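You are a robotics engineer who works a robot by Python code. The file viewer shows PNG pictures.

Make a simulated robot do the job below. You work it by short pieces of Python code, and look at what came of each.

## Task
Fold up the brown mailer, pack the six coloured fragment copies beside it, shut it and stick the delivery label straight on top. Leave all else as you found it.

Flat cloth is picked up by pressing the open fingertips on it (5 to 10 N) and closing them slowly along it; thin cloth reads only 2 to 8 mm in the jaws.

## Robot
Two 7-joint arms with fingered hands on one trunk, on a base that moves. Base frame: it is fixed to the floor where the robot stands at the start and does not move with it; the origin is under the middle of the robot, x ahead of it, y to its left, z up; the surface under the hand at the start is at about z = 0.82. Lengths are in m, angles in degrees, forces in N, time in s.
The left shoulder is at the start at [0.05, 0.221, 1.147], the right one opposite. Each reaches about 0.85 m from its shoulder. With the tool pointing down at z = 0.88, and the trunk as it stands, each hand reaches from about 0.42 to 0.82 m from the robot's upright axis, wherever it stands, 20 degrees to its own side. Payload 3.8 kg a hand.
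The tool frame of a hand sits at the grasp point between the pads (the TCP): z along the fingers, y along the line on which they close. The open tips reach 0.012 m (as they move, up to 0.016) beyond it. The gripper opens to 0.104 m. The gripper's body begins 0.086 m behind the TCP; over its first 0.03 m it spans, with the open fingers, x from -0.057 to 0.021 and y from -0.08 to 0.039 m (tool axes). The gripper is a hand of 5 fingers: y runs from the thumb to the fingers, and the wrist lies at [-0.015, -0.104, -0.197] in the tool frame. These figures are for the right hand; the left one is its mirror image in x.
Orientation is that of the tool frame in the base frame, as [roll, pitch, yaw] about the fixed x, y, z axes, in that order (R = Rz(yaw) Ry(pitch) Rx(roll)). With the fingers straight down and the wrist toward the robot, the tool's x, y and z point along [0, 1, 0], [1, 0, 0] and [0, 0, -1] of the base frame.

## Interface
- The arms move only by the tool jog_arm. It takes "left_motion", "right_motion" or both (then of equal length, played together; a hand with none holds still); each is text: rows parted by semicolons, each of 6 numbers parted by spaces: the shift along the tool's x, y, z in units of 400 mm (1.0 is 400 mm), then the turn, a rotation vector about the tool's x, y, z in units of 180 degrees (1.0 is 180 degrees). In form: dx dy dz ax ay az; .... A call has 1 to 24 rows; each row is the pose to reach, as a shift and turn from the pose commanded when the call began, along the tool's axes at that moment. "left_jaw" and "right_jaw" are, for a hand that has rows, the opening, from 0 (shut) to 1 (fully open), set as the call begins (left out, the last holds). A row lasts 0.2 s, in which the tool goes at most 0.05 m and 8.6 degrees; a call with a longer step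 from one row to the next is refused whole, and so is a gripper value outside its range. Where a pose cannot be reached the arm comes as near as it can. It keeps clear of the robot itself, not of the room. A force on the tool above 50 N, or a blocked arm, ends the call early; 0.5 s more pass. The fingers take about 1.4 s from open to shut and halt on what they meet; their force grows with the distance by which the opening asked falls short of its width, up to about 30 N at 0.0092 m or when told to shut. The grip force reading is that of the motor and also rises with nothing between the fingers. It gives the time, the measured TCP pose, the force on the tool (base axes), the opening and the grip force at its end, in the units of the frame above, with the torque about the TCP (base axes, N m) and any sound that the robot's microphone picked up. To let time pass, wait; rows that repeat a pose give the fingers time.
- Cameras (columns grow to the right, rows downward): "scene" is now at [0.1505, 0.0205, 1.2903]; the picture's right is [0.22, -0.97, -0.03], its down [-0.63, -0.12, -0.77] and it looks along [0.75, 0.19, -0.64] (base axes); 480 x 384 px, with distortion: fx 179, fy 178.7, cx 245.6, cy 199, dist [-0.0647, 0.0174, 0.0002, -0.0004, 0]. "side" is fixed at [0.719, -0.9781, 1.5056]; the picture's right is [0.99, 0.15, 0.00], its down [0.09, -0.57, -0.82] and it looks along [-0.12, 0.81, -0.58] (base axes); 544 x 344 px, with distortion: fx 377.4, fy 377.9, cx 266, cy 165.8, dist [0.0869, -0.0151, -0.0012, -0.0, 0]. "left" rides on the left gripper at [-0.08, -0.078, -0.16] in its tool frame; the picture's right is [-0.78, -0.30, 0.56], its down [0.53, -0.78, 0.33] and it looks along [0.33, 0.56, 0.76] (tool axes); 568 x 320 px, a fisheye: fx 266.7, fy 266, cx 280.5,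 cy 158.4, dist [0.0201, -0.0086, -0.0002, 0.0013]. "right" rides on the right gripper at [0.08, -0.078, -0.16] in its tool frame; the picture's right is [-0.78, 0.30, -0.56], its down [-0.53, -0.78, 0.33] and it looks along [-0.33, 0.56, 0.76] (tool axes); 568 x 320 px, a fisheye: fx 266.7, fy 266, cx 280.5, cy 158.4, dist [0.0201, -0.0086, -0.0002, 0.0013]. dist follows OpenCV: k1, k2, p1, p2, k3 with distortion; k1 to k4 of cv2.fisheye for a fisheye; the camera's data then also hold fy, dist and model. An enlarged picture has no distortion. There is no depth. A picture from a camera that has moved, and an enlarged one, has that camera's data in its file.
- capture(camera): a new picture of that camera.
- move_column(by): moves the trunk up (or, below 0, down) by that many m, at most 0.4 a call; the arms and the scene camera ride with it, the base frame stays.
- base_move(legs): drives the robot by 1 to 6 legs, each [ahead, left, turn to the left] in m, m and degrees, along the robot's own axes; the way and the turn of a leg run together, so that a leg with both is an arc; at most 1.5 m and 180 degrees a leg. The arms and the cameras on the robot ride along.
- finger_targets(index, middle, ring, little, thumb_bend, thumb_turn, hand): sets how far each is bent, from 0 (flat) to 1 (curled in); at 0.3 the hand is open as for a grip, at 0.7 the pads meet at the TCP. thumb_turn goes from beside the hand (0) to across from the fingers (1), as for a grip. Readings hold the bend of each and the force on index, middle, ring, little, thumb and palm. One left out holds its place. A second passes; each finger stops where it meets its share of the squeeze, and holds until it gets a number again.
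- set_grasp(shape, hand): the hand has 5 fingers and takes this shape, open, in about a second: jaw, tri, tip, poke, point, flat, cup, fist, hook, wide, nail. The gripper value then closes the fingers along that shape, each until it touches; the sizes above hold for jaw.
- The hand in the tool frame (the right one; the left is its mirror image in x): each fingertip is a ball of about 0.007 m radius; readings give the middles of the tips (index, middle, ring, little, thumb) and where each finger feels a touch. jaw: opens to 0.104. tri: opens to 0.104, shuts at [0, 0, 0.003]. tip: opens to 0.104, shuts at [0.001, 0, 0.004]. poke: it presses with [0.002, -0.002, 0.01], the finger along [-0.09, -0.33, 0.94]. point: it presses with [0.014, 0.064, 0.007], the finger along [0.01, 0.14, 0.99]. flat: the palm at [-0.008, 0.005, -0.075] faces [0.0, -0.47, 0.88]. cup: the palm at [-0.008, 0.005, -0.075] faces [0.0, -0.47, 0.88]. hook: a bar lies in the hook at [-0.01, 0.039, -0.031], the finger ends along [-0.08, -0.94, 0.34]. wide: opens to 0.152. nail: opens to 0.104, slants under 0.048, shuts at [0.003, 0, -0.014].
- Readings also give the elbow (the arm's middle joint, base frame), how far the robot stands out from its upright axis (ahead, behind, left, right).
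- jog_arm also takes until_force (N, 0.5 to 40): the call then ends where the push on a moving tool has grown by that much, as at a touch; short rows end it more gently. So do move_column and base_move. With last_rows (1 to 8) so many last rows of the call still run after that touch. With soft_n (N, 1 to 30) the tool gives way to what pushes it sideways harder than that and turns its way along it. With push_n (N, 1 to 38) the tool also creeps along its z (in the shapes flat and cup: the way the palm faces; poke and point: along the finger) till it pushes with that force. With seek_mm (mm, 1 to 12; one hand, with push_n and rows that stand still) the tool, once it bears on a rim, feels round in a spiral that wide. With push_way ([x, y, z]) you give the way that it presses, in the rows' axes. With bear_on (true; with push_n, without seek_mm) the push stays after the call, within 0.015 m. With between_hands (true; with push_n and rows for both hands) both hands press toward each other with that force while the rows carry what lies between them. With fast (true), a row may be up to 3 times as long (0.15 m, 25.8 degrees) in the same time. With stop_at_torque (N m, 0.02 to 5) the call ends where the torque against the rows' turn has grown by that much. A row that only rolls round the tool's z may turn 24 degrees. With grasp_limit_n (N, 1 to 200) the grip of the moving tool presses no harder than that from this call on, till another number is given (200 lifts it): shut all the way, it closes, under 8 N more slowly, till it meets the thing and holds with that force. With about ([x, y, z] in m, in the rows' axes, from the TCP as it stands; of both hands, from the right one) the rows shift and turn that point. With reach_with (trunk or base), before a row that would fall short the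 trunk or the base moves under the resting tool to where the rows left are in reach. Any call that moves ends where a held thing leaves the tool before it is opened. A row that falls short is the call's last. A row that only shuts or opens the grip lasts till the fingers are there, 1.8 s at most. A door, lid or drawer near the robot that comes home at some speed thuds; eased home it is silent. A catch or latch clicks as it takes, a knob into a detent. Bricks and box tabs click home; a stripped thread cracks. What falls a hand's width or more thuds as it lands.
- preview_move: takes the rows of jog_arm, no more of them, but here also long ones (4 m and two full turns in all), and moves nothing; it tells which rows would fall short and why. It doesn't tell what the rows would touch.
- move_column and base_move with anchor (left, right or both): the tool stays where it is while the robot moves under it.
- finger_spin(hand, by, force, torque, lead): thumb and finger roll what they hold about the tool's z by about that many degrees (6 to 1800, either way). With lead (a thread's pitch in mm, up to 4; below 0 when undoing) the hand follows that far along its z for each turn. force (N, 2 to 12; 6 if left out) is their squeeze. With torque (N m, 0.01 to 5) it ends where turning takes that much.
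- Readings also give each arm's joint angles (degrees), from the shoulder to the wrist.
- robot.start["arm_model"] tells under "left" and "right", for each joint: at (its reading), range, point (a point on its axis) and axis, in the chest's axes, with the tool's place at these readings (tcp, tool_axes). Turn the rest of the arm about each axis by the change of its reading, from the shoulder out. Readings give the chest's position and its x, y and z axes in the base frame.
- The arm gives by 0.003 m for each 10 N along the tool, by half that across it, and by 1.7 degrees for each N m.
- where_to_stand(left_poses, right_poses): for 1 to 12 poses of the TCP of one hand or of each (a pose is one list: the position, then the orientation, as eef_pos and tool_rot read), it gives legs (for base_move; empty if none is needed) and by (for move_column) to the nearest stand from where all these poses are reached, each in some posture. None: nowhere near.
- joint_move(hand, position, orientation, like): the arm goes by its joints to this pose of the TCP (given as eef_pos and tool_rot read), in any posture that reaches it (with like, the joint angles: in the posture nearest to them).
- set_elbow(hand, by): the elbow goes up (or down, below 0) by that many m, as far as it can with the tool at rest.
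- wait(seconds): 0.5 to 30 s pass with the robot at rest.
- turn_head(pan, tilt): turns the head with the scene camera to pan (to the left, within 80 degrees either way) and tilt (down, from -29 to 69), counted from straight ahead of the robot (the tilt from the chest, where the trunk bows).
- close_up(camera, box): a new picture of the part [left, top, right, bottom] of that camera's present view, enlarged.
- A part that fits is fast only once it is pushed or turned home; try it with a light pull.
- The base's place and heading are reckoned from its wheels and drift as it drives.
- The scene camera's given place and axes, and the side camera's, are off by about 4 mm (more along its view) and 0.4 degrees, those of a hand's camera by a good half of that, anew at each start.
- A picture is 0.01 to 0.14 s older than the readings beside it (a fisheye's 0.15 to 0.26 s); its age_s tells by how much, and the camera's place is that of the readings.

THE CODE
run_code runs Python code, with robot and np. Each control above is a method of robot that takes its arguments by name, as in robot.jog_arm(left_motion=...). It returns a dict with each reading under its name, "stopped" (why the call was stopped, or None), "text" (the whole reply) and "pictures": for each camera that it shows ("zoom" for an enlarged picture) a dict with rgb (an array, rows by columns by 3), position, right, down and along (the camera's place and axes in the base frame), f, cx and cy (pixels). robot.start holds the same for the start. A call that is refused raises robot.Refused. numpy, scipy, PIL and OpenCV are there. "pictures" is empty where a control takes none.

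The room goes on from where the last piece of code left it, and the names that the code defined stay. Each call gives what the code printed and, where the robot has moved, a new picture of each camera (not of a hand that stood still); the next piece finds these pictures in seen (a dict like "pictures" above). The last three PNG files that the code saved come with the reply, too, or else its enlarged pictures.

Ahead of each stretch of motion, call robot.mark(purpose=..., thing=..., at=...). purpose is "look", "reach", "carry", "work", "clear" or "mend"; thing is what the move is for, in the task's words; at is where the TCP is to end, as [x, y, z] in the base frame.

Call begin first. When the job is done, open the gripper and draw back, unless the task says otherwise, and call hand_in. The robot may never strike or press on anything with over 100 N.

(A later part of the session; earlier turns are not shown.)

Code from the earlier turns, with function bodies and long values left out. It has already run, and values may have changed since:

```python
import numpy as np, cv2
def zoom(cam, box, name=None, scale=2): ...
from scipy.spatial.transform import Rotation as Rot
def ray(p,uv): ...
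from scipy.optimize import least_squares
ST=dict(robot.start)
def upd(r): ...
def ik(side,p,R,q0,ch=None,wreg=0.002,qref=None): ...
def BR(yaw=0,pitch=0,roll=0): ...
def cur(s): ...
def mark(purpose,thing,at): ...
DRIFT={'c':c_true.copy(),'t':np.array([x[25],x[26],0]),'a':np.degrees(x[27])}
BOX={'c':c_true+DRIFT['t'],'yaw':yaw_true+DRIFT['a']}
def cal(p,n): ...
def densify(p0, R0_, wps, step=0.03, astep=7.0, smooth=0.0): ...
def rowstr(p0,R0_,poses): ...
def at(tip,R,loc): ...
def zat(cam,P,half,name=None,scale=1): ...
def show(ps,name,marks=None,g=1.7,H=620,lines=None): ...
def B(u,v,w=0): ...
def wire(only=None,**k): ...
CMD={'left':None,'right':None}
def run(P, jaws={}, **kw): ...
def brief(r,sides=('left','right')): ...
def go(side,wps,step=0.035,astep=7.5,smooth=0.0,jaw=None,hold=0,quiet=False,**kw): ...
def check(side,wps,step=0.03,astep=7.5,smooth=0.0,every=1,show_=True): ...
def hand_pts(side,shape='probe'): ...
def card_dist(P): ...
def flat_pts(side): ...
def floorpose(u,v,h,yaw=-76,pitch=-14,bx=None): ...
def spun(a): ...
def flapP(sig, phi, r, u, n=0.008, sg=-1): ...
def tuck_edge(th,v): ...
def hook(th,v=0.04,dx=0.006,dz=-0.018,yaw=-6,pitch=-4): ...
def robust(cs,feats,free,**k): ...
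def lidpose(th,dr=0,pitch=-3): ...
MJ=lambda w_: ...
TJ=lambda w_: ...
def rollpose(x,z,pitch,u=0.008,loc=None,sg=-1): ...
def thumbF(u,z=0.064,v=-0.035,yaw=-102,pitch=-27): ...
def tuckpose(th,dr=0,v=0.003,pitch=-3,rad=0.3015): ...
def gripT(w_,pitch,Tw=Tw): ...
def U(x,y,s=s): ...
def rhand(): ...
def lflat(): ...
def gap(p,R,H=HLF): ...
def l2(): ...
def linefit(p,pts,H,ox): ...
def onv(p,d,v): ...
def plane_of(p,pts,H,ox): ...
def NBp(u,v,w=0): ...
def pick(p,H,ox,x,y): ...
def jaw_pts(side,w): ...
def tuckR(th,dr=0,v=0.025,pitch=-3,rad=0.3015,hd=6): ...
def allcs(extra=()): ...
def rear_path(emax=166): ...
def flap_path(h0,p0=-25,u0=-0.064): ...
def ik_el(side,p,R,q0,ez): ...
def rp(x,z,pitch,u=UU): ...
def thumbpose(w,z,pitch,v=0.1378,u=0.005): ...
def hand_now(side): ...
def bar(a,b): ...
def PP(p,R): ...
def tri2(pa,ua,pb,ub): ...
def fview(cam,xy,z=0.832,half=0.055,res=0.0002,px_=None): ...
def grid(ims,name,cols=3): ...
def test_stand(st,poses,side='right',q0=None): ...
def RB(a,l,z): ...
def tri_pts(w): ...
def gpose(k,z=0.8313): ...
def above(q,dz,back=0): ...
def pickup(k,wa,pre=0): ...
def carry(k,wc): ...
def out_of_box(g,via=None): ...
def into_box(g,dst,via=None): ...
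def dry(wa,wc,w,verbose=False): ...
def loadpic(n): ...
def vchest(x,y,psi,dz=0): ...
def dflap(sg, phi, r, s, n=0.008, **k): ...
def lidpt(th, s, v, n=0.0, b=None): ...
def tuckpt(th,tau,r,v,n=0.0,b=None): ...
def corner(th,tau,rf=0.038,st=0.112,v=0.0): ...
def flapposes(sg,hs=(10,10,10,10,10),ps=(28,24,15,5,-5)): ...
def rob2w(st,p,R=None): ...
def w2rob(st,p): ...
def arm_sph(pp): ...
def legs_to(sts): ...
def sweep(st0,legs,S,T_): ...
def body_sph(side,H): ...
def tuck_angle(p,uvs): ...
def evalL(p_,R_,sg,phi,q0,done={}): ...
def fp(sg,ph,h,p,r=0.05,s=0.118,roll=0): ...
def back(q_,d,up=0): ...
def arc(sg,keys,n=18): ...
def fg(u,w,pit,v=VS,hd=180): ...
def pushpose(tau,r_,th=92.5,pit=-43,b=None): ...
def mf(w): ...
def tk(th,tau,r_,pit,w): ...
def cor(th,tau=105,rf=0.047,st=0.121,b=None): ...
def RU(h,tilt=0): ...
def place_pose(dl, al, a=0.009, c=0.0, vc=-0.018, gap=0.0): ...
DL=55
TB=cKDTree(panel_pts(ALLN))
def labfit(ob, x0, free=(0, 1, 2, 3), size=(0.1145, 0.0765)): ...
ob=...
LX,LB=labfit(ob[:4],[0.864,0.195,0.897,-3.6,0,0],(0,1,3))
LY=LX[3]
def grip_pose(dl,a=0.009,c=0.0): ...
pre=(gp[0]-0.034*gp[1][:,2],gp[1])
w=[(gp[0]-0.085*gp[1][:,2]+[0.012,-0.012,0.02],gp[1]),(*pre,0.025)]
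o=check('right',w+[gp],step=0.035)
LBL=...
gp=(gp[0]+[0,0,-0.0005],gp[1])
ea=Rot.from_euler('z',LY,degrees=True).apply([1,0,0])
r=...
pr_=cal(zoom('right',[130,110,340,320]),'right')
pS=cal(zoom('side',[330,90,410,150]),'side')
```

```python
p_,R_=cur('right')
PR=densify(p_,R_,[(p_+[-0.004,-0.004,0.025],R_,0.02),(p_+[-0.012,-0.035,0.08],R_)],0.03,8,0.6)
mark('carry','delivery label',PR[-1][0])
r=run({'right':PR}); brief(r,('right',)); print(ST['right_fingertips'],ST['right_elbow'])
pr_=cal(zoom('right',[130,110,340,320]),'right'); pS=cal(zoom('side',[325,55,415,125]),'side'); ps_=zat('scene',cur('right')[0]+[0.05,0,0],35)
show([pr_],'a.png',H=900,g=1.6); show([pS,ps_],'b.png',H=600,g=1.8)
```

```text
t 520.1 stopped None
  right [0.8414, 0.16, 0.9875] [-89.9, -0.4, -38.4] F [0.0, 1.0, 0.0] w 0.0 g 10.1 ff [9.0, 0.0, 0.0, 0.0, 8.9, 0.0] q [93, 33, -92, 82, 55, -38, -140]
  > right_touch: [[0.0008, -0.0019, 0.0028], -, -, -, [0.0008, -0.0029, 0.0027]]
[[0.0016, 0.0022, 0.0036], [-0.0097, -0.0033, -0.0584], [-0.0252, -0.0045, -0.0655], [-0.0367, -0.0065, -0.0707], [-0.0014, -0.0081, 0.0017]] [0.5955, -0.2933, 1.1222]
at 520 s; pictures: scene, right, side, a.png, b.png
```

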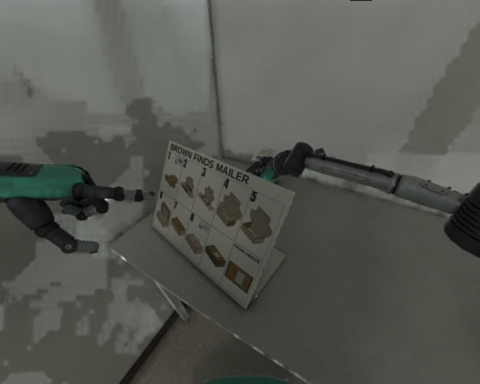

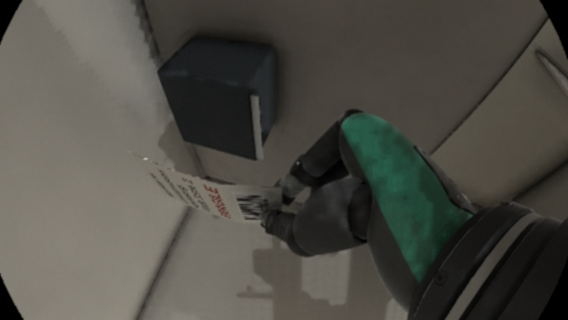

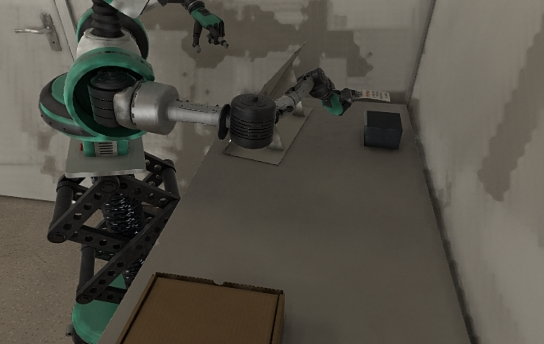

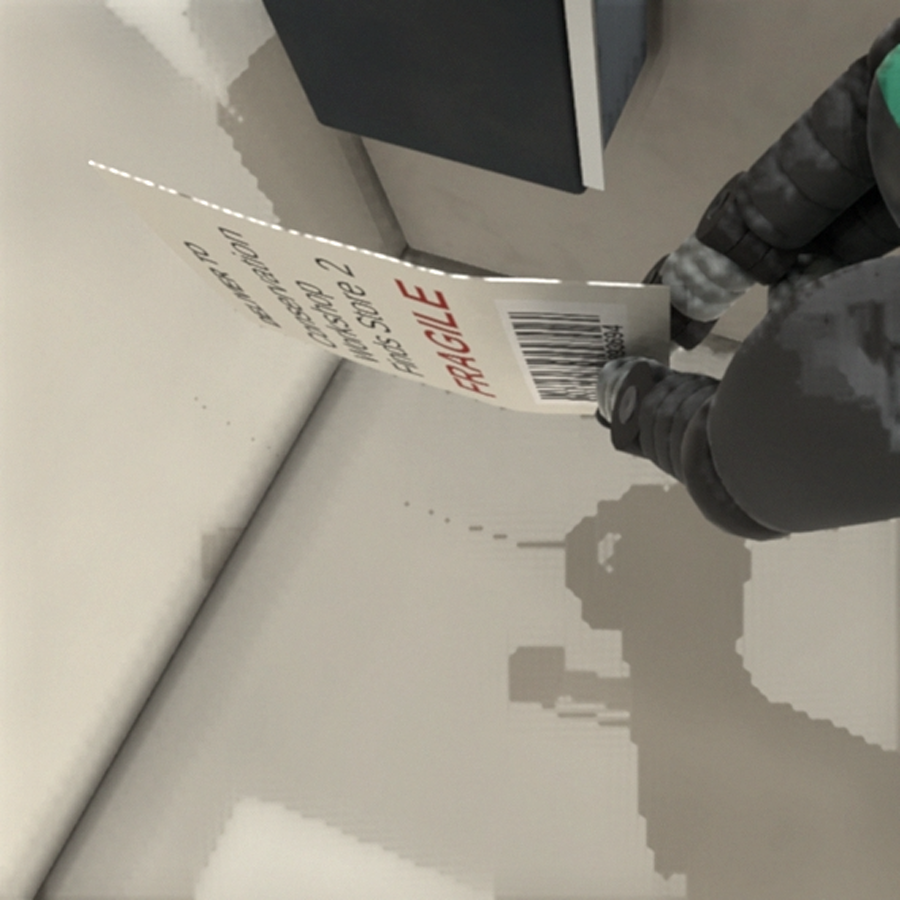

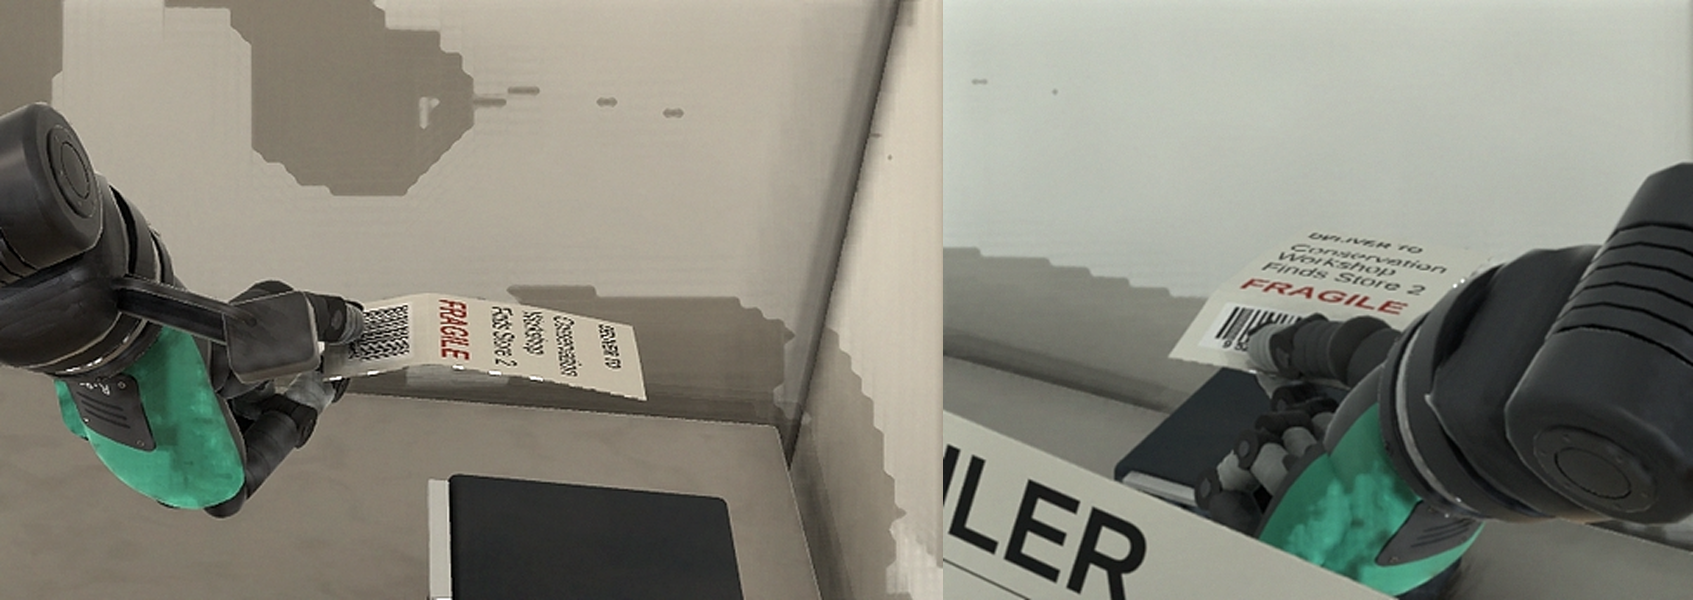

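```python
DRIFT['t']=DRIFT['t']+[0.0043,0.0,0]; pS['position']=pS['position']+[0.0043,0,0]
LL,LW=0.1145,0.0765
def labpts(x,p_,R_):
    # x: near edge's middle in the tool frame, rotation (roll,pitch,yaw) from the nominal grip, two hinge angles
    E0=RU(DL).T; E=R_@E0@Rot.from_euler('xyz',x[3:6],degrees=True).as_matrix(); P=p_+R_@x[:3]; out={}
    for i,a in enumerate((0,x[6],x[6]+x[7],None)):
        out['R%d'%i]=P-E[:,1]*LW/2; out['L%d'%i]=P+E[:,1]*LW/2
        if a is not None: P=P+E@np.array([np.cos(np.radians(a)),0,-np.sin(np.radians(a))])*LL/3
    return out,E
def labhand(ob,x0):
    p_,R_=cur('right'); gpt=p_+R_@np.array([0.0008,-0.0026,0.0027])
    def f(x):
        C,E=labpts(x,p_,R_); return np.r_[np.concatenate([np.cross(C[k]-p['position'],ray(p,uv)[0])*1000*w for p,uv,k,w in ob]),(gpt-C['R0'])@E[:,2]*1000]
    s=least_squares(f,x0,x_scale=[.001]*3+[1]*5); C,E=labpts(s.x,p_,R_)
    print(np.round(s.x[:3],4),np.round(s.x[3:],1),'res',np.round(np.linalg.norm(s.fun[:-1].reshape(-1,3),axis=1),1),'grip in label',np.round((gpt-(C['R0']+C['L0'])/2)@E,4)); return s.x
def labwire(x): C,_=labpts(x,*cur('right')); return [np.array([C[k] for k in ('R0','R1','R2','R3','L3','L2','L1','L0','R0')]),np.array([C['R1'],C['L1']]),np.array([C['R2'],C['L2']])]
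ob=[(pr_,pick(pr_,900,0,*uv),k_,1) for uv,k_ in (((669,287),'R0'),((447,275),'R1'),((90,162),'R3'),((508,409),'L1'))]+[(pS,pick(pS,600,0,*uv),k_,.6) for uv,k_ in (((646,400),'R3'),((637,326),'L3'),((438,365),'R1'),((428,293),'L1'))]+[(ps_,pick(ps_,600,943,*uv),k_,.6) for uv,k_ in (((1168,357),'L0'),((1212,297),'L1'))]
LH=labhand(ob,np.array([-0.008,-0.003,-0.003,-10,-10,0,20,5.]))
show([pr_,pS],'a.png',H=640,lines=labwire(LH),g=1.6)
```

```text
[-0.0034 -0.0015 -0.0033] [ -6.3 -15.7   1.1   7.   23.6] res [1.  0.4 2.  2.3 2.3 1.  1.3 1.1 0.9 2.5] grip in label [ 0.007   0.0025 -0.0006]
at 520 s; pictures: a.png
```

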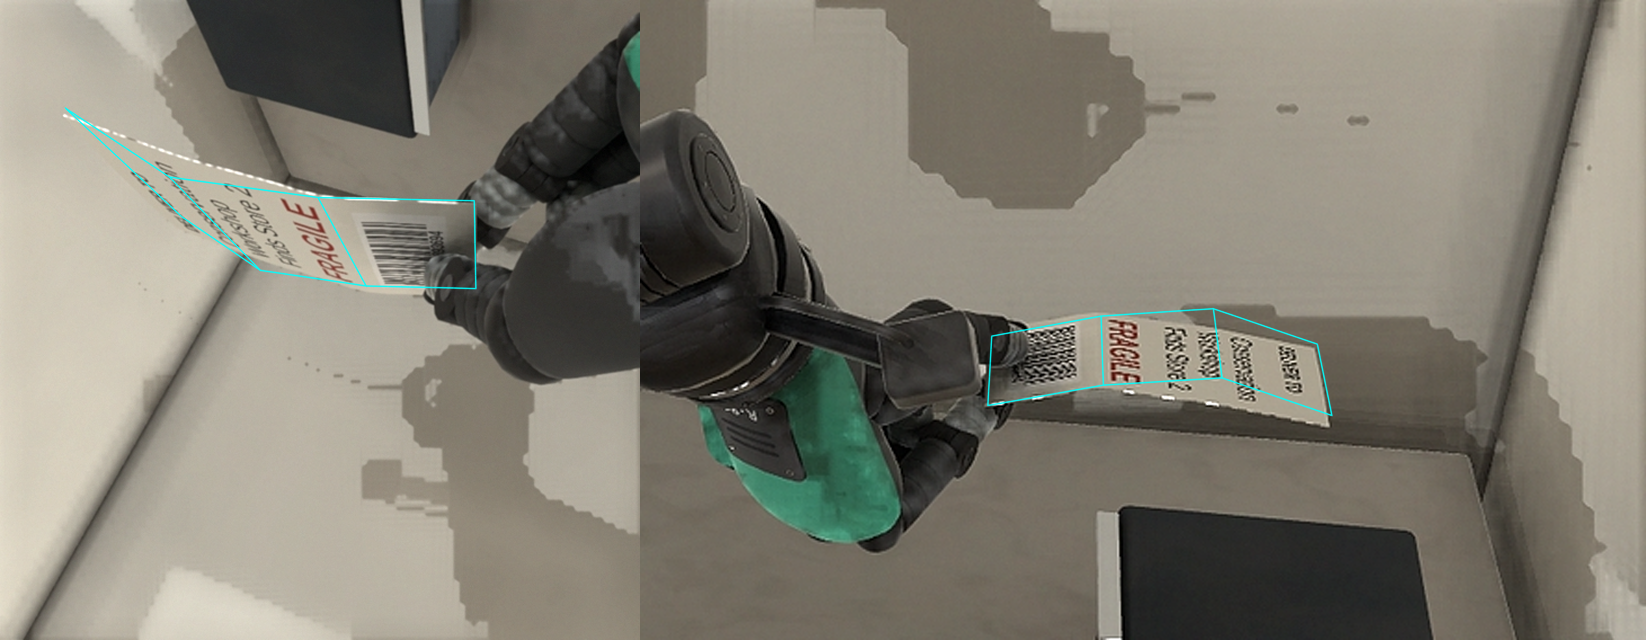

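```python
LH=np.array([-0.0034,-0.0015,-0.0033,-7.5,-15,1.0,17,4.5])
def lay(beta,reach,h,x=None,vc=-0.020,ufar=0.0573,lidz=0.081,dyaw=0):
    # pose of the right TCP: the near strip slopes by beta; its near edge is 'reach' short of the far edge and h above the lid
    x=LH if x is None else x
    E=Rot.from_euler('xyz',[0,beta,BOX['yaw']+dyaw],degrees=True).as_matrix(); R=E@(RU(DL).T@Rot.from_euler('xyz',x[3:6],degrees=True).as_matrix()).T
    return (B(ufar-reach,vc,lidz+h)-R@x[:3],R)
def shape(b1,b2,b3): a=np.radians([b1,b2,b3]); return LL/3*np.cos(a).sum(),LL/3*np.sin(a).sum()
print(shape(20,35,39),shape(20,32,0))
F3=np.array([0.011,0.059,0.004])
HJ=jaw_pts('left',0.104); HJ=np.vstack([np.delete(HJ,[4,8,9],0),[(-0.0574,0.008,-0.02,.009),(-0.053,-0.012,-0.04,.011),(-0.045,-0.03,-0.06,.014),(-0.03,-0.04,-0.09,.02)]])
HT=np.vstack([jaw_pts('right',0.002)[[0,4,5,8,9,10,11,12,13,14,15]],[(-0.01,0.03,-0.032,.01),(-0.028,0.028,-0.036,.01),(-0.046,0.018,-0.048,.009)]])
def press(u,v,h=0,pit=25,dz=0,lidz=0.081): return at(B(u,v,lidz+0.0075+dz),BR(h,pit),F3)
pf=lay(20,*shape(20,32,0))
for st in [(0.03,-0.50,-8),(0.0,-0.50,-12),(0.03,-0.42,-20),(0.02,-0.55,-15),(0.05,-0.38,-28)]:
    ch=vchest(*st); q,e,er,pp=ik('right',*pf,np.array([57,6,-64,103,5,-98,-85.]),ch=ch); print(st,'R',round(e,4),np.round(q).astype(int).tolist(),'elbow',np.round(pp[3],2),'wrist',np.round(w2rob(st,pp[5]),2))
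    SR=np.vstack([np.c_[pf[0]+HT[:,:3]@pf[1].T,HT[:,3]],arm_sph(pp)])
    for h,pit in ((0,25),(-15,25),(0,38)):
        pl=press(0.042,-0.02,h,pit); q,e,er,pq=ik('left',*pl,np.array([100,40,-85,80,110,-80,-30.]),ch=ch); SL=np.vstack([np.c_[pl[0]+HJ[:,:3]@pl[1].T,HJ[:,3]],arm_sph(pq)])
        D=np.linalg.norm(SL[:,None,:3]-SR[None,:,:3],axis=2)-SL[:,3][:,None]-SR[:,3][None]
        print('     L',h,pit,round(e,4),np.round(q).astype(int).tolist(),'gap %.3f'%D.min(),np.unravel_index(D.argmin(),D.shape))
```

```text
(np.float64(0.09679030891263309), np.float64(0.058964331049396745)) (np.float64(0.10639877069663244), np.float64(0.033279020721830345))
(0.03, -0.5, -8) R 0.0 [49, 13, -59, 113, 1, -99, -73] elbow [ 0.24 -0.79  0.94] wrist [0.35 0.03 1.07]
     L 0 25 0.0 [102, 9, -93, 71, 99, -78, -23] gap 0.018 (np.int64(15), np.int64(4))
     L -15 25 0.0 [101, 7, -92, 66, 101, -81, -42] gap 0.011 (np.int64(14), np.int64(4))
     L 0 38 0.0 [105, -3, -96, 57, 99, -89, -25] gap 0.036 (np.int64(23), np.int64(9))
(0.0, -0.5, -12) R 0.0 [53, 7, -60, 103, 3, -93, -76] elbow [ 0.21 -0.78  0.95] wrist [0.37 0.06 1.07]
     L 0 25 0.0 [102, 13, -93, 68, 99, -79, -26] gap 0.018 (np.int64(15), np.int64(4))
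     L -15 25 0.0 [101, 10, -92, 62, 101, -82, -45] gap 0.011 (np.int64(14), np.int64(4))
     L 0 38 0.0 [104, 0, -97, 53, 98, -89, -28] gap 0.029 (np.int64(23), np.int64(9))
(0.03, -0.42, -20) R 0.0 [50, 13, -59, 111, 7, -90, -81] elbow [ 0.18 -0.75  0.94] wrist [0.36 0.02 1.07]
     L 0 25 0.0 [102, 13, -93, 69, 98, -77, -16] gap 0.018 (np.int64(15), np.int64(4))
     L -15 25 0.0 [101, 11, -92, 64, 100, -80, -35] gap 0.011 (np.int64(14), np.int64(4))
     L 0 38 0.0 [104, -1, -97, 52, 99, -89, -20] gap 0.041 (np.int64(14), np.int64(4))
(0.02, -0.55, -15) R 0.0 [54, -3, -66, 98, -1, -95, -73] elbow [ 0.23 -0.79  0.95] wrist [0.34 0.12 1.07]
     L 0 25 0.0 [102, 30, -92, 87, 97, -78, -21] gap 0.018 (np.int64(15), np.int64(4))
     L -15 25 0.0 [101, 28, -91, 82, 100, -81, -39] gap 0.011 (np.int64(14), np.int64(4))
     L 0 38 0.0 [105, 18, -96, 77, 97, -89, -19] gap 0.041 (np.int64(14), np.int64(4))
(0.05, -0.38, -28) R 0.0 [51, 13, -60, 111, 11, -86, -86] elbow [ 0.16 -0.73  0.94] wrist [0.35 0.03 1.07]
     L 0 25 0.0 [102, 19, -94, 75, 96, -77, -8] gap 0.018 (np.int64(15), np.int64(4))
     L -15 25 0.0 [101, 17, -93, 70, 99, -79, -27] gap 0.011 (np.int64(14), np.int64(4))
     L 0 38 0.0 [105, 5, -97, 58, 99, -89, -12] gap 0.041 (np.int64(14), np.int64(4))
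at 520 s; pictures: none, as the robot has not moved
```

```python
stn=list(ST['robot x, y, heading']); st4=(0.02,-0.50,-12); lg=legs_to([stn,st4])
C,_=labpts(LH,*cur('right')); SR=np.vstack([body_sph('right',HT),np.c_[np.array(list(C.values())),np.full(8,0.003)]])
sR=sweep(stn,lg,SR,TB); sL=sweep(stn,lg,body_sph('left',HJ),TB); print(lg,sR,sL)
st=np.array(stn,float); Sr=w2rob(stn,SR[:,:3]); xm=[]
for i in range(20):
    a,l,tn=lg[0]; d=Rot.from_euler('z',st[2]+tn/40,degrees=True).apply([a/20,l/20,0]); st+=[d[0],d[1],tn/20]; P=rob2w(st,Sr); xm.append((1.036+0.033*(P[:,1]+0.43)-P[:,0]-SR[:,3]).min())
print('wall',min(xm))
if min(sR[0].min(),sL[0].min(),min(xm))>0.025:
    mark('carry','delivery label',rob2w(st4,w2rob(stn,cur('right')[0])))
    upd(robot.finger_targets(hand='left',index=0.3,middle=0.3,ring=0.3,little=0.3))
    r=upd(robot.base_move(legs=lg)); brief(r); print(ST['robot x, y, heading'],ST['left_fingertips']); CMD['left']=CMD['right']=None
    ps_=zat('scene',B(0.0,0.03,0.08),75); pr_=cal(zoom('right',[130,110,340,320]),'right'); pS=cal(zoom('side',[100,190,420,344]),'side')
    show([ps_],'a.png',H=900,lines=wire(only=['front','back','lid','oL','oR'])+labwire(LH),g=2.0); show([pr_,pS],'b.png',H=560,lines=wire(only=['front','lid'])+labwire(LH),g=1.7)
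```

```text
[[-0.1916, -0.3702, -38.2]] (array([0.043, 0.081]), array([  0.02,  -0.5 , -12.  ])) (array([0.217, 0.073]), array([  0.02,  -0.5 , -12.  ]))
wall 0.060828195009884234
t 524.4 stopped None
  left [0.4059, -0.339, 1.0733] [169.7, -0.1, 15.9] F [0.1, -0.4, -0.3] w 0.0672 g 0.2 ff [0.0, 0.0, 0.1, 0.0, 0.1, 0.0] q [-37, 77, 70, 134, 121, -71, -26]
  right [0.7267, -0.7085, 0.9874] [-89.9, -0.4, -76.7] F [-0.4, 0.0, 0.6] w 0.0 g 10.3 ff [9.1, 0.1, 0.0, 0.0, 9.1, 0.0] q [93, 33, -92, 82, 55, -38, -140]
  > right_touch: [[0.0007, -0.0017, 0.003], -, -, -, [0.0018, -0.0037, 0.0031]]
[0.0207, -0.4977, -12.4] [[-0.0064, 0.0582, 0.0031], [0.0112, 0.0588, 0.0038], [0.0268, 0.0597, -0.0003], [0.0448, 0.0567, -0.019], [-0.0637, 0.0055, -0.0214]]
at 524 s; pictures: scene, right, left, side, a.png, b.png
```

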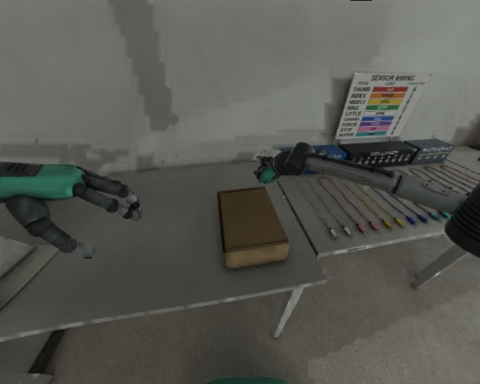

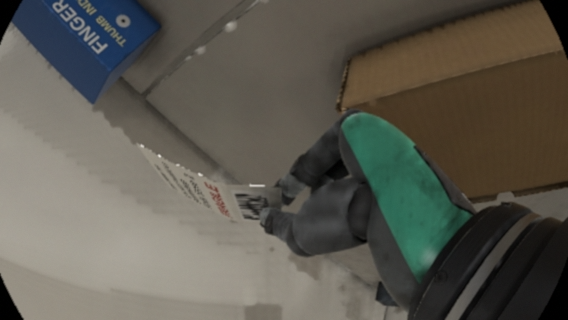

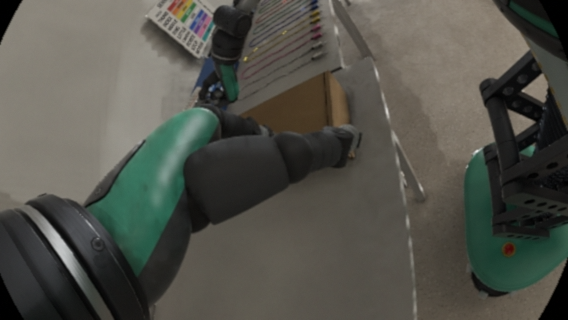

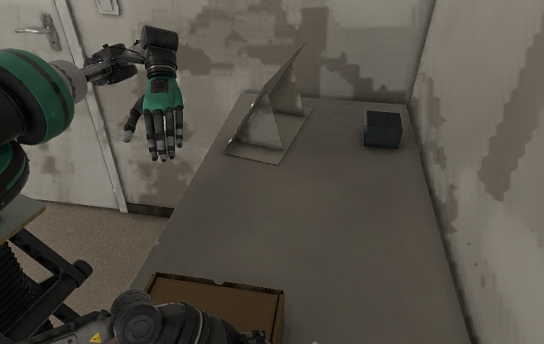

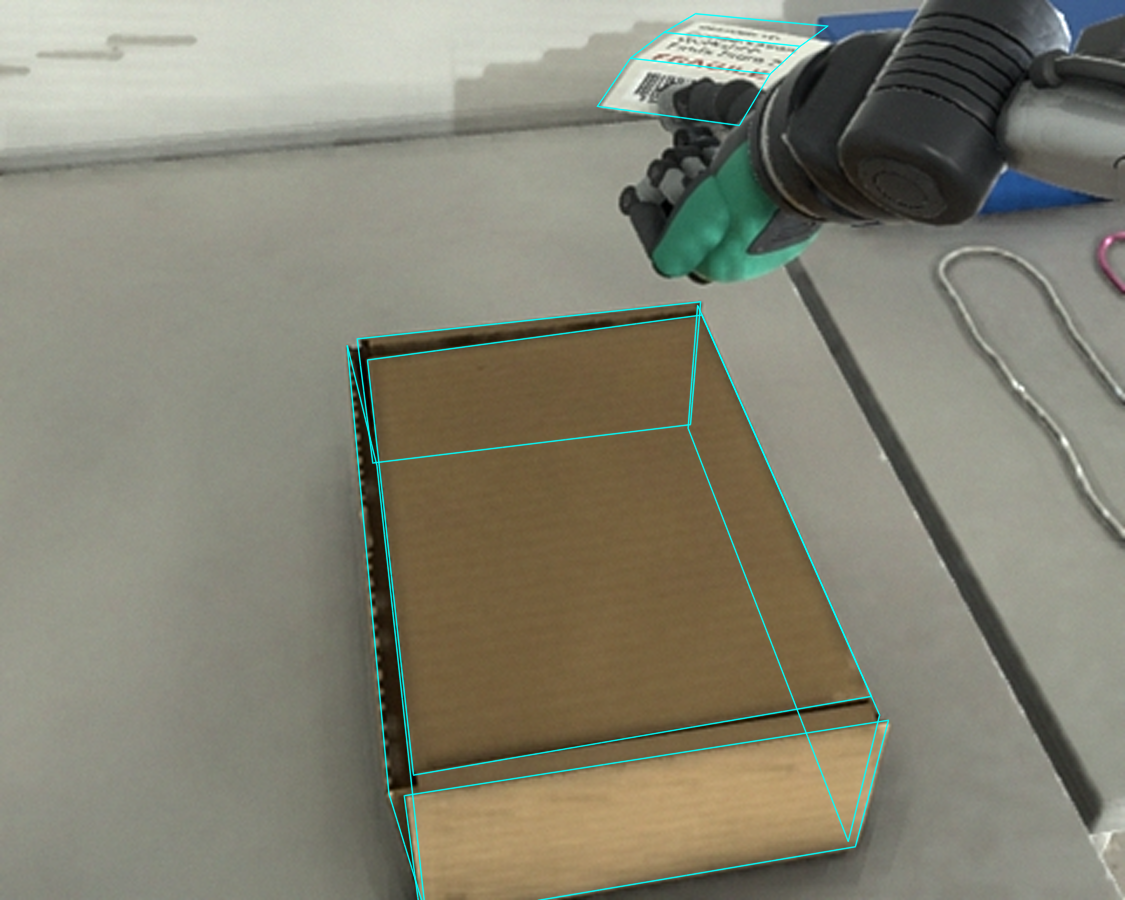

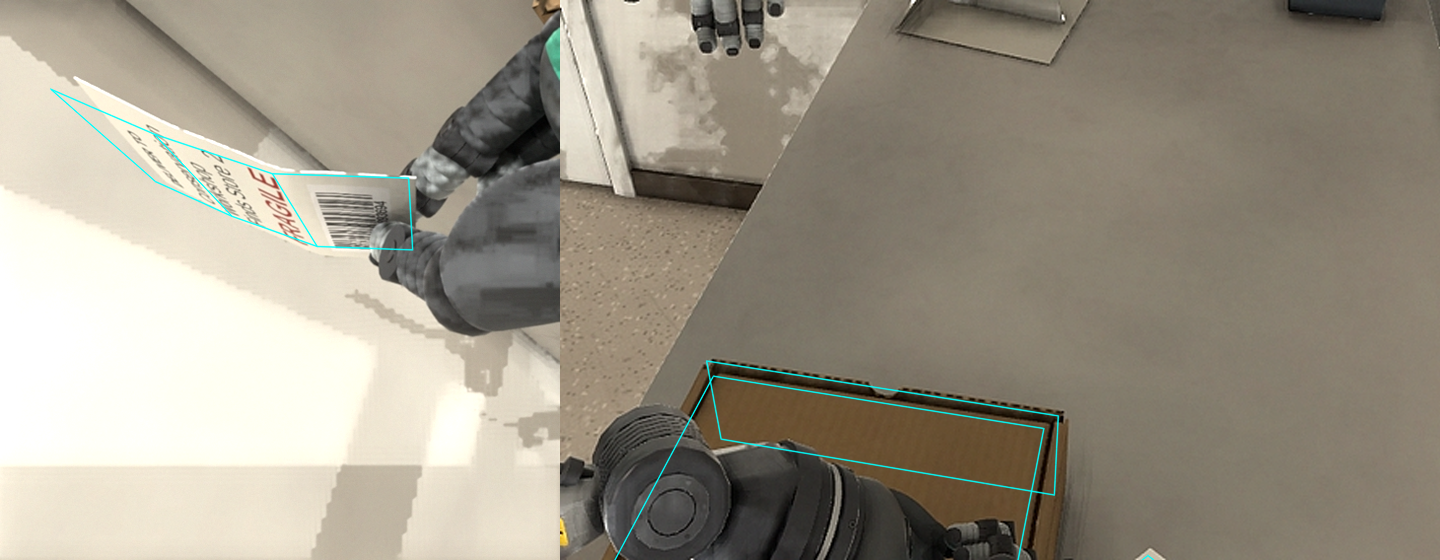

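```python
hov=lay(20,0.097,0.059+0.035); hovL=press(0.03,0.035,h=2,pit=22,dz=0.115)
PR=densify(*cur('right'),[hov],0.025,5.5); PL=densify(*cur('left'),[(B(-0.10,0.03,0.25),BR(12,8)),hovL],0.028,4,0.8)
n=max(len(PR),len(PL)); PRf=PR+[PR[-1]]*(n-len(PR)); PLf=PL+[PL[-1]]*(n-len(PL))
qr=ST['right_joint angles']; ql=ST['left_joint angles']
for a,b_ in zip(PRf,PLf):
    qr,e1,_,pr=ik('right',*a,qr); ql,e2,_,pl=ik('left',*b_,ql); C,_=labpts(LH,*a)
    SR=np.vstack([np.c_[a[0]+HT[:,:3]@a[1].T,HT[:,3]],arm_sph(pr),np.c_[np.array(list(C.values())),np.full(8,0.003)]]); SL=np.vstack([np.c_[b_[0]+HJ[:,:3]@b_[1].T,HJ[:,3]],arm_sph(pl)])
    D=np.linalg.norm(SL[:,None,:3]-SR[None,:,:3],axis=2)-SL[:,3][:,None]-SR[:,3][None]
    print('gap %.3f low %.3f e %.4f %.4f'%(D.min(),(SR[[*range(len(HT)),*range(-8,0)],2]-SR[[*range(len(HT)),*range(-8,0)],3]).min()-0.904,e1,e2),np.round(qr).astype(int).tolist(),np.round(ql).astype(int).tolist())
print(robot.preview_move(left_motion=rowstr(*cur('left'),PLf),right_motion=rowstr(*cur('right'),PRf))['text'][:300])
```

```text
gap 0.250 low 0.043 e 0.0000 0.0000 [92, 33, -90, 86, 49, -43, -130] [-38, 85, 69, 131, 120, -67, -25]
gap 0.206 low 0.044 e 0.0000 0.0000 [91, 33, -89, 91, 44, -47, -120] [-39, 93, 68, 127, 120, -64, -24]
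gap 0.164 low 0.045 e 0.0000 0.0000 [90, 33, -88, 95, 40, -52, -111] [-41, 101, 67, 123, 121, -62, -23]
gap 0.128 low 0.046 e 0.0000 0.0000 [89, 33, -86, 98, 38, -57, -104] [-42, 108, 67, 118, 122, -61, -23]
gap 0.099 low 0.048 e 0.0000 0.0000 [88, 31, -85, 101, 35, -62, -96] [-44, 115, 67, 112, 123, -60, -24]
gap 0.060 low 0.049 e 0.0000 0.0000 [87, 30, -84, 103, 34, -67, -90] [-46, 122, 68, 106, 124, -60, -24]
gap 0.031 low 0.050 e 0.0000 0.0000 [86, 28, -84, 105, 33, -72, -83] [-48, 129, 68, 99, 125, -61, -25]
gap 0.031 low 0.047 e 0.0000 0.0000 [86, 27, -83, 107, 32, -77, -77] [-50, 135, 69, 92, 126, -62, -27]
gap 0.022 low 0.042 e 0.0000 0.0000 [85, 24, -82, 108, 31, -81, -71] [-52, 142, 69, 84, 127, -64, -29]
gap 0.028 low 0.037 e 0.0000 0.0036 [84, 22, -81, 109, 31, -86, -65] [-64, 145, 86, 79, 115, -73, -26]
gap 0.032 low 0.033 e 0.0000 0.0197 [83, 20, -80, 110, 31, -91, -60] [-64, 145, 86, 81, 113, -73, -25]
gap 0.032 low 0.029 e 0.0000 0.0355 [83, 17, -79, 111, 31, -95, -54] [-64, 145, 85, 84, 112, -72, -25]
gap 0.027 low 0.029 e 0.0000 0.0516 [83, 17, -79, 111, 31, -95, -54] [-64, 145, 85, 87, 111, -72, -24]
gap 0.028 low 0.029 e 0.0000 0.0681 [83, 17, -79, 111, 31, -95, -54] [-64, 145, 85, 89, 110, -72, -24]
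every row is in reach
left fingertips at the last pose, as now bent (base frame): [[0.575, -0.658, 1.027], [0.592, -0.658, 1.026], [0.608, -0.66, 1.03], [0.625, -0.665, 1.048], [0.517, -0.617, 1.07]]
right fingertips at the last pose, as now bent (base frame): [[0.541, -0.593, 0.991], [0.497, -0.554
at 524 s; pictures: scene, side
```

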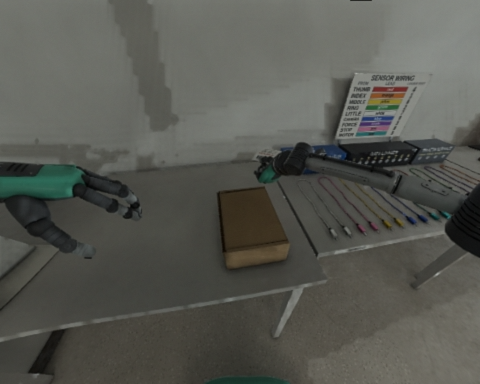

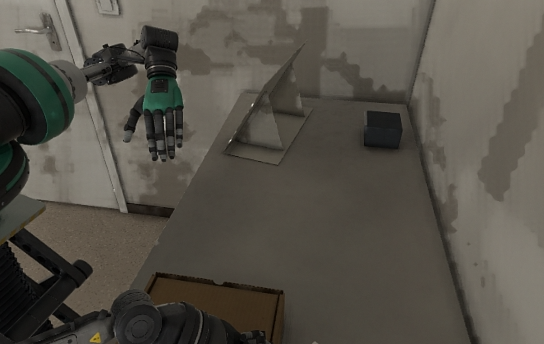

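```python
hovL=press(0.015,0.05,h=4,pit=10,dz=0.135)
PL=densify(*cur('left'),[(B(-0.15,0.04,0.27),BR(12,0)),hovL],0.026,4,0.8); PR=densify(*cur('right'),[hov],0.026,5.8)
n=max(len(PR),len(PL)); PRf=PR+[PR[-1]]*(n-len(PR)); PLf=PL+[PL[-1]]*(n-len(PL)); out=[]
qr=ST['right_joint angles']
for a,b_ in zip(PRf,PLf):
    qr,e1,_,pr=ik('right',*a,qr); C,_=labpts(LH,*a)
    SR=np.vstack([np.c_[a[0]+HT[:,:3]@a[1].T,HT[:,3]],arm_sph(pr),np.c_[np.array(list(C.values())),np.full(8,0.003)]]); SL=np.c_[b_[0]+HJ[:,:3]@b_[1].T,HJ[:,3]]
    out.append(round(float((np.linalg.norm(SL[:,None,:3]-SR[None,:,:3],axis=2)-SL[:,3][:,None]-SR[:,3][None]).min()),3))
print(out)
extra=[press(0.045,0.0,0,28,0.06),press(0.042,-0.02,0,35,0.0),press(0,-0.02,0,30),press(-0.04,-0.02,0,30)]
pv=robot.preview_move(left_motion=rowstr(*cur('left'),PLf+extra),right_motion=rowstr(*cur('right'),PRf+[PRf[-1]]+[pf]*3))['text']; print(n,pv[:400])
if min(out)>0.035 and robot.preview_move(left_motion=rowstr(*cur('left'),PLf),right_motion=rowstr(*cur('right'),PRf))['text'].startswith('every'):
    mark('carry','delivery label',hov[0])
    r=run({'left':PL,'right':PR}); brief(r); print(ST['left_elbow'],ST['right_elbow'],np.round((cur('left')[0]-hovL[0])*1000,1),np.round((cur('right')[0]-hov[0])*1000,1))
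    pl_=zat('left',B(0,-0.02,0.12),105); pr_=cal(zoom('right',[130,100,340,310]),'right')
    show([pl_],'a.png',H=900,lines=wire(only=['lid'])+labwire(LH),g=1.6); show([pr_],'b.png',H=800,lines=wire(only=['lid'])+labwire(LH),g=1.6)
```

```text
[0.253, 0.211, 0.173, 0.141, 0.118, 0.086, 0.066, 0.066, 0.062, 0.055, 0.054, 0.056, 0.045, 0.036]
14 every row is in reach
left fingertips at the last pose, as now bent (base frame): [[0.523, -0.585, 0.912], [0.54, -0.586, 0.911], [0.556, -0.589, 0.914], [0.572, -0.597, 0.932], [0.466, -0.548, 0.96]]
right fingertips at the last pose, as now bent (base frame): [[0.541, -0.583, 0.93], [0.497, -0.545, 0.954], [0.5, -0.531, 0.966], [0.503, -0.523, 0.975], [0.539, -0.586, 0.939]]
t 529.7 stopped None
  left [0.5951, -0.5856, 1.0586] [-170.3, 0.1, 1.7] F [0.6, -0.1, -0.5] w 0.0675 g 0.0 ff [0.0, 0.0, 0.0, 0.0, 0.0, 0.0] q [90, 16, -51, 65, 80, -96, -31]
  right [0.539, -0.5907, 0.9957] [-106.5, 32.3, -133.5] F [0.7, 0.3, -0.1] w 0.0 g 9.9 ff [9.5, 0.0, 0.0, 0.0, 10.1, 0.1] q [82, 17, -78, 111, 31, -95, -54]
  > right_touch: [[0.0049, -0.0027, 0.0035], -, -, -, [0.0044, -0.003, 0.0034]]
[0.4089, -0.3004, 1.1242] [0.2796, -0.8428, 1.0737] [ 0.3  0.3 -1.3] [-1.6 -2.2  2.3]
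at 530 s; pictures: scene, right, left, side, a.png, b.png
```

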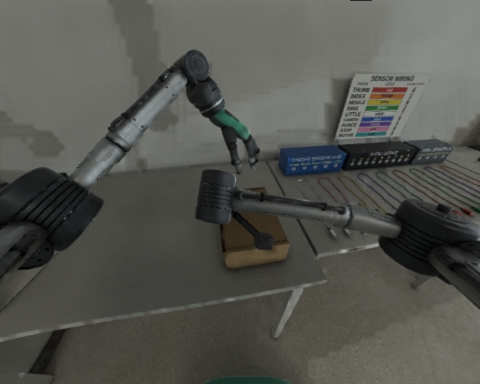

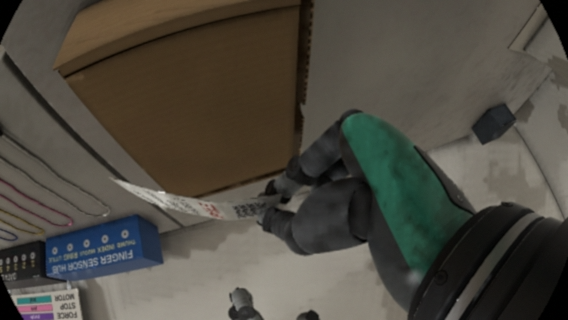

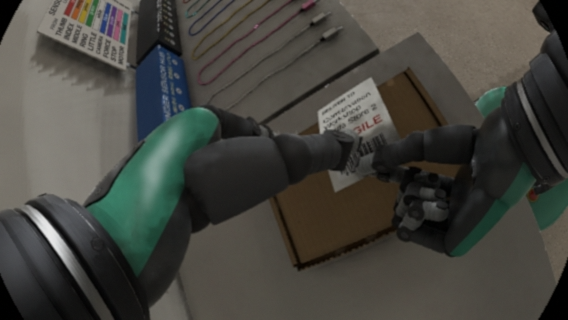

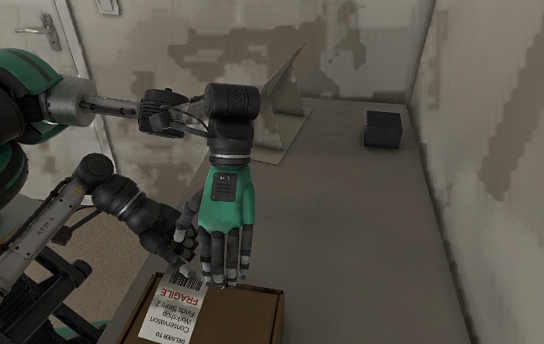

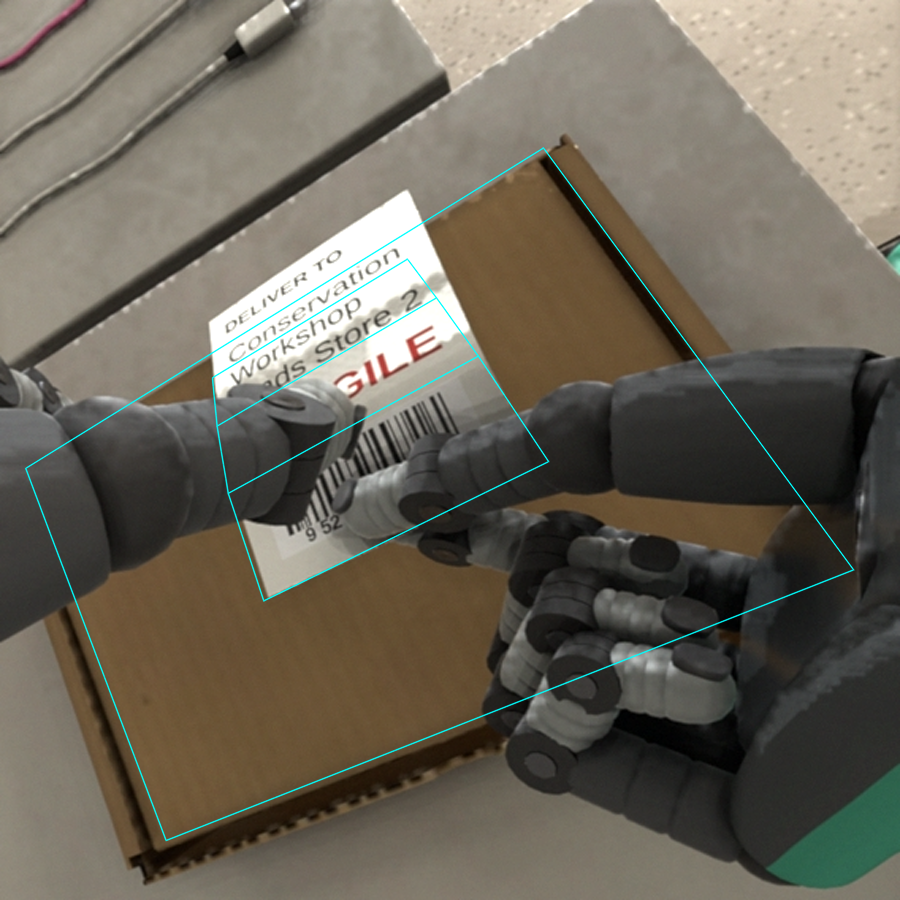

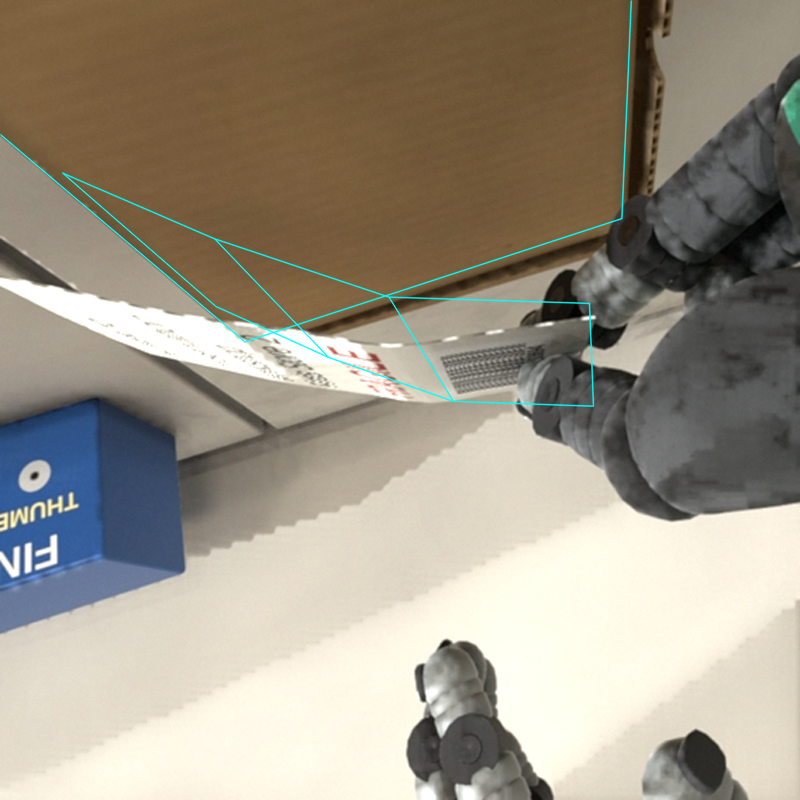

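```python
print(ST['right_fingertips'])
pS=cal(zoom('side',[125,258,230,344]),'side'); pr_=cal(zoom('right',[95,120,305,290]),'right'); pl2=cal(zoom('left',[300,65,420,200]),'left')
show([pl2,pS],'a.png',H=720,g=1.3); show([pr_],'b.png',H=900,g=1.3); print(pl2['rgb'].shape,pS['rgb'].shape,pr_['rgb'].shape)
```

```text
[[0.0064, 0.0012, 0.0035], [-0.0097, -0.0033, -0.0584], [-0.0252, -0.0045, -0.0655], [-0.0367, -0.0065, -0.0707], [0.0019, -0.0077, 0.0023]]
(568, 568, 3) (346, 544, 3) (568, 568, 3)
at 530 s; pictures: a.png, b.png
```

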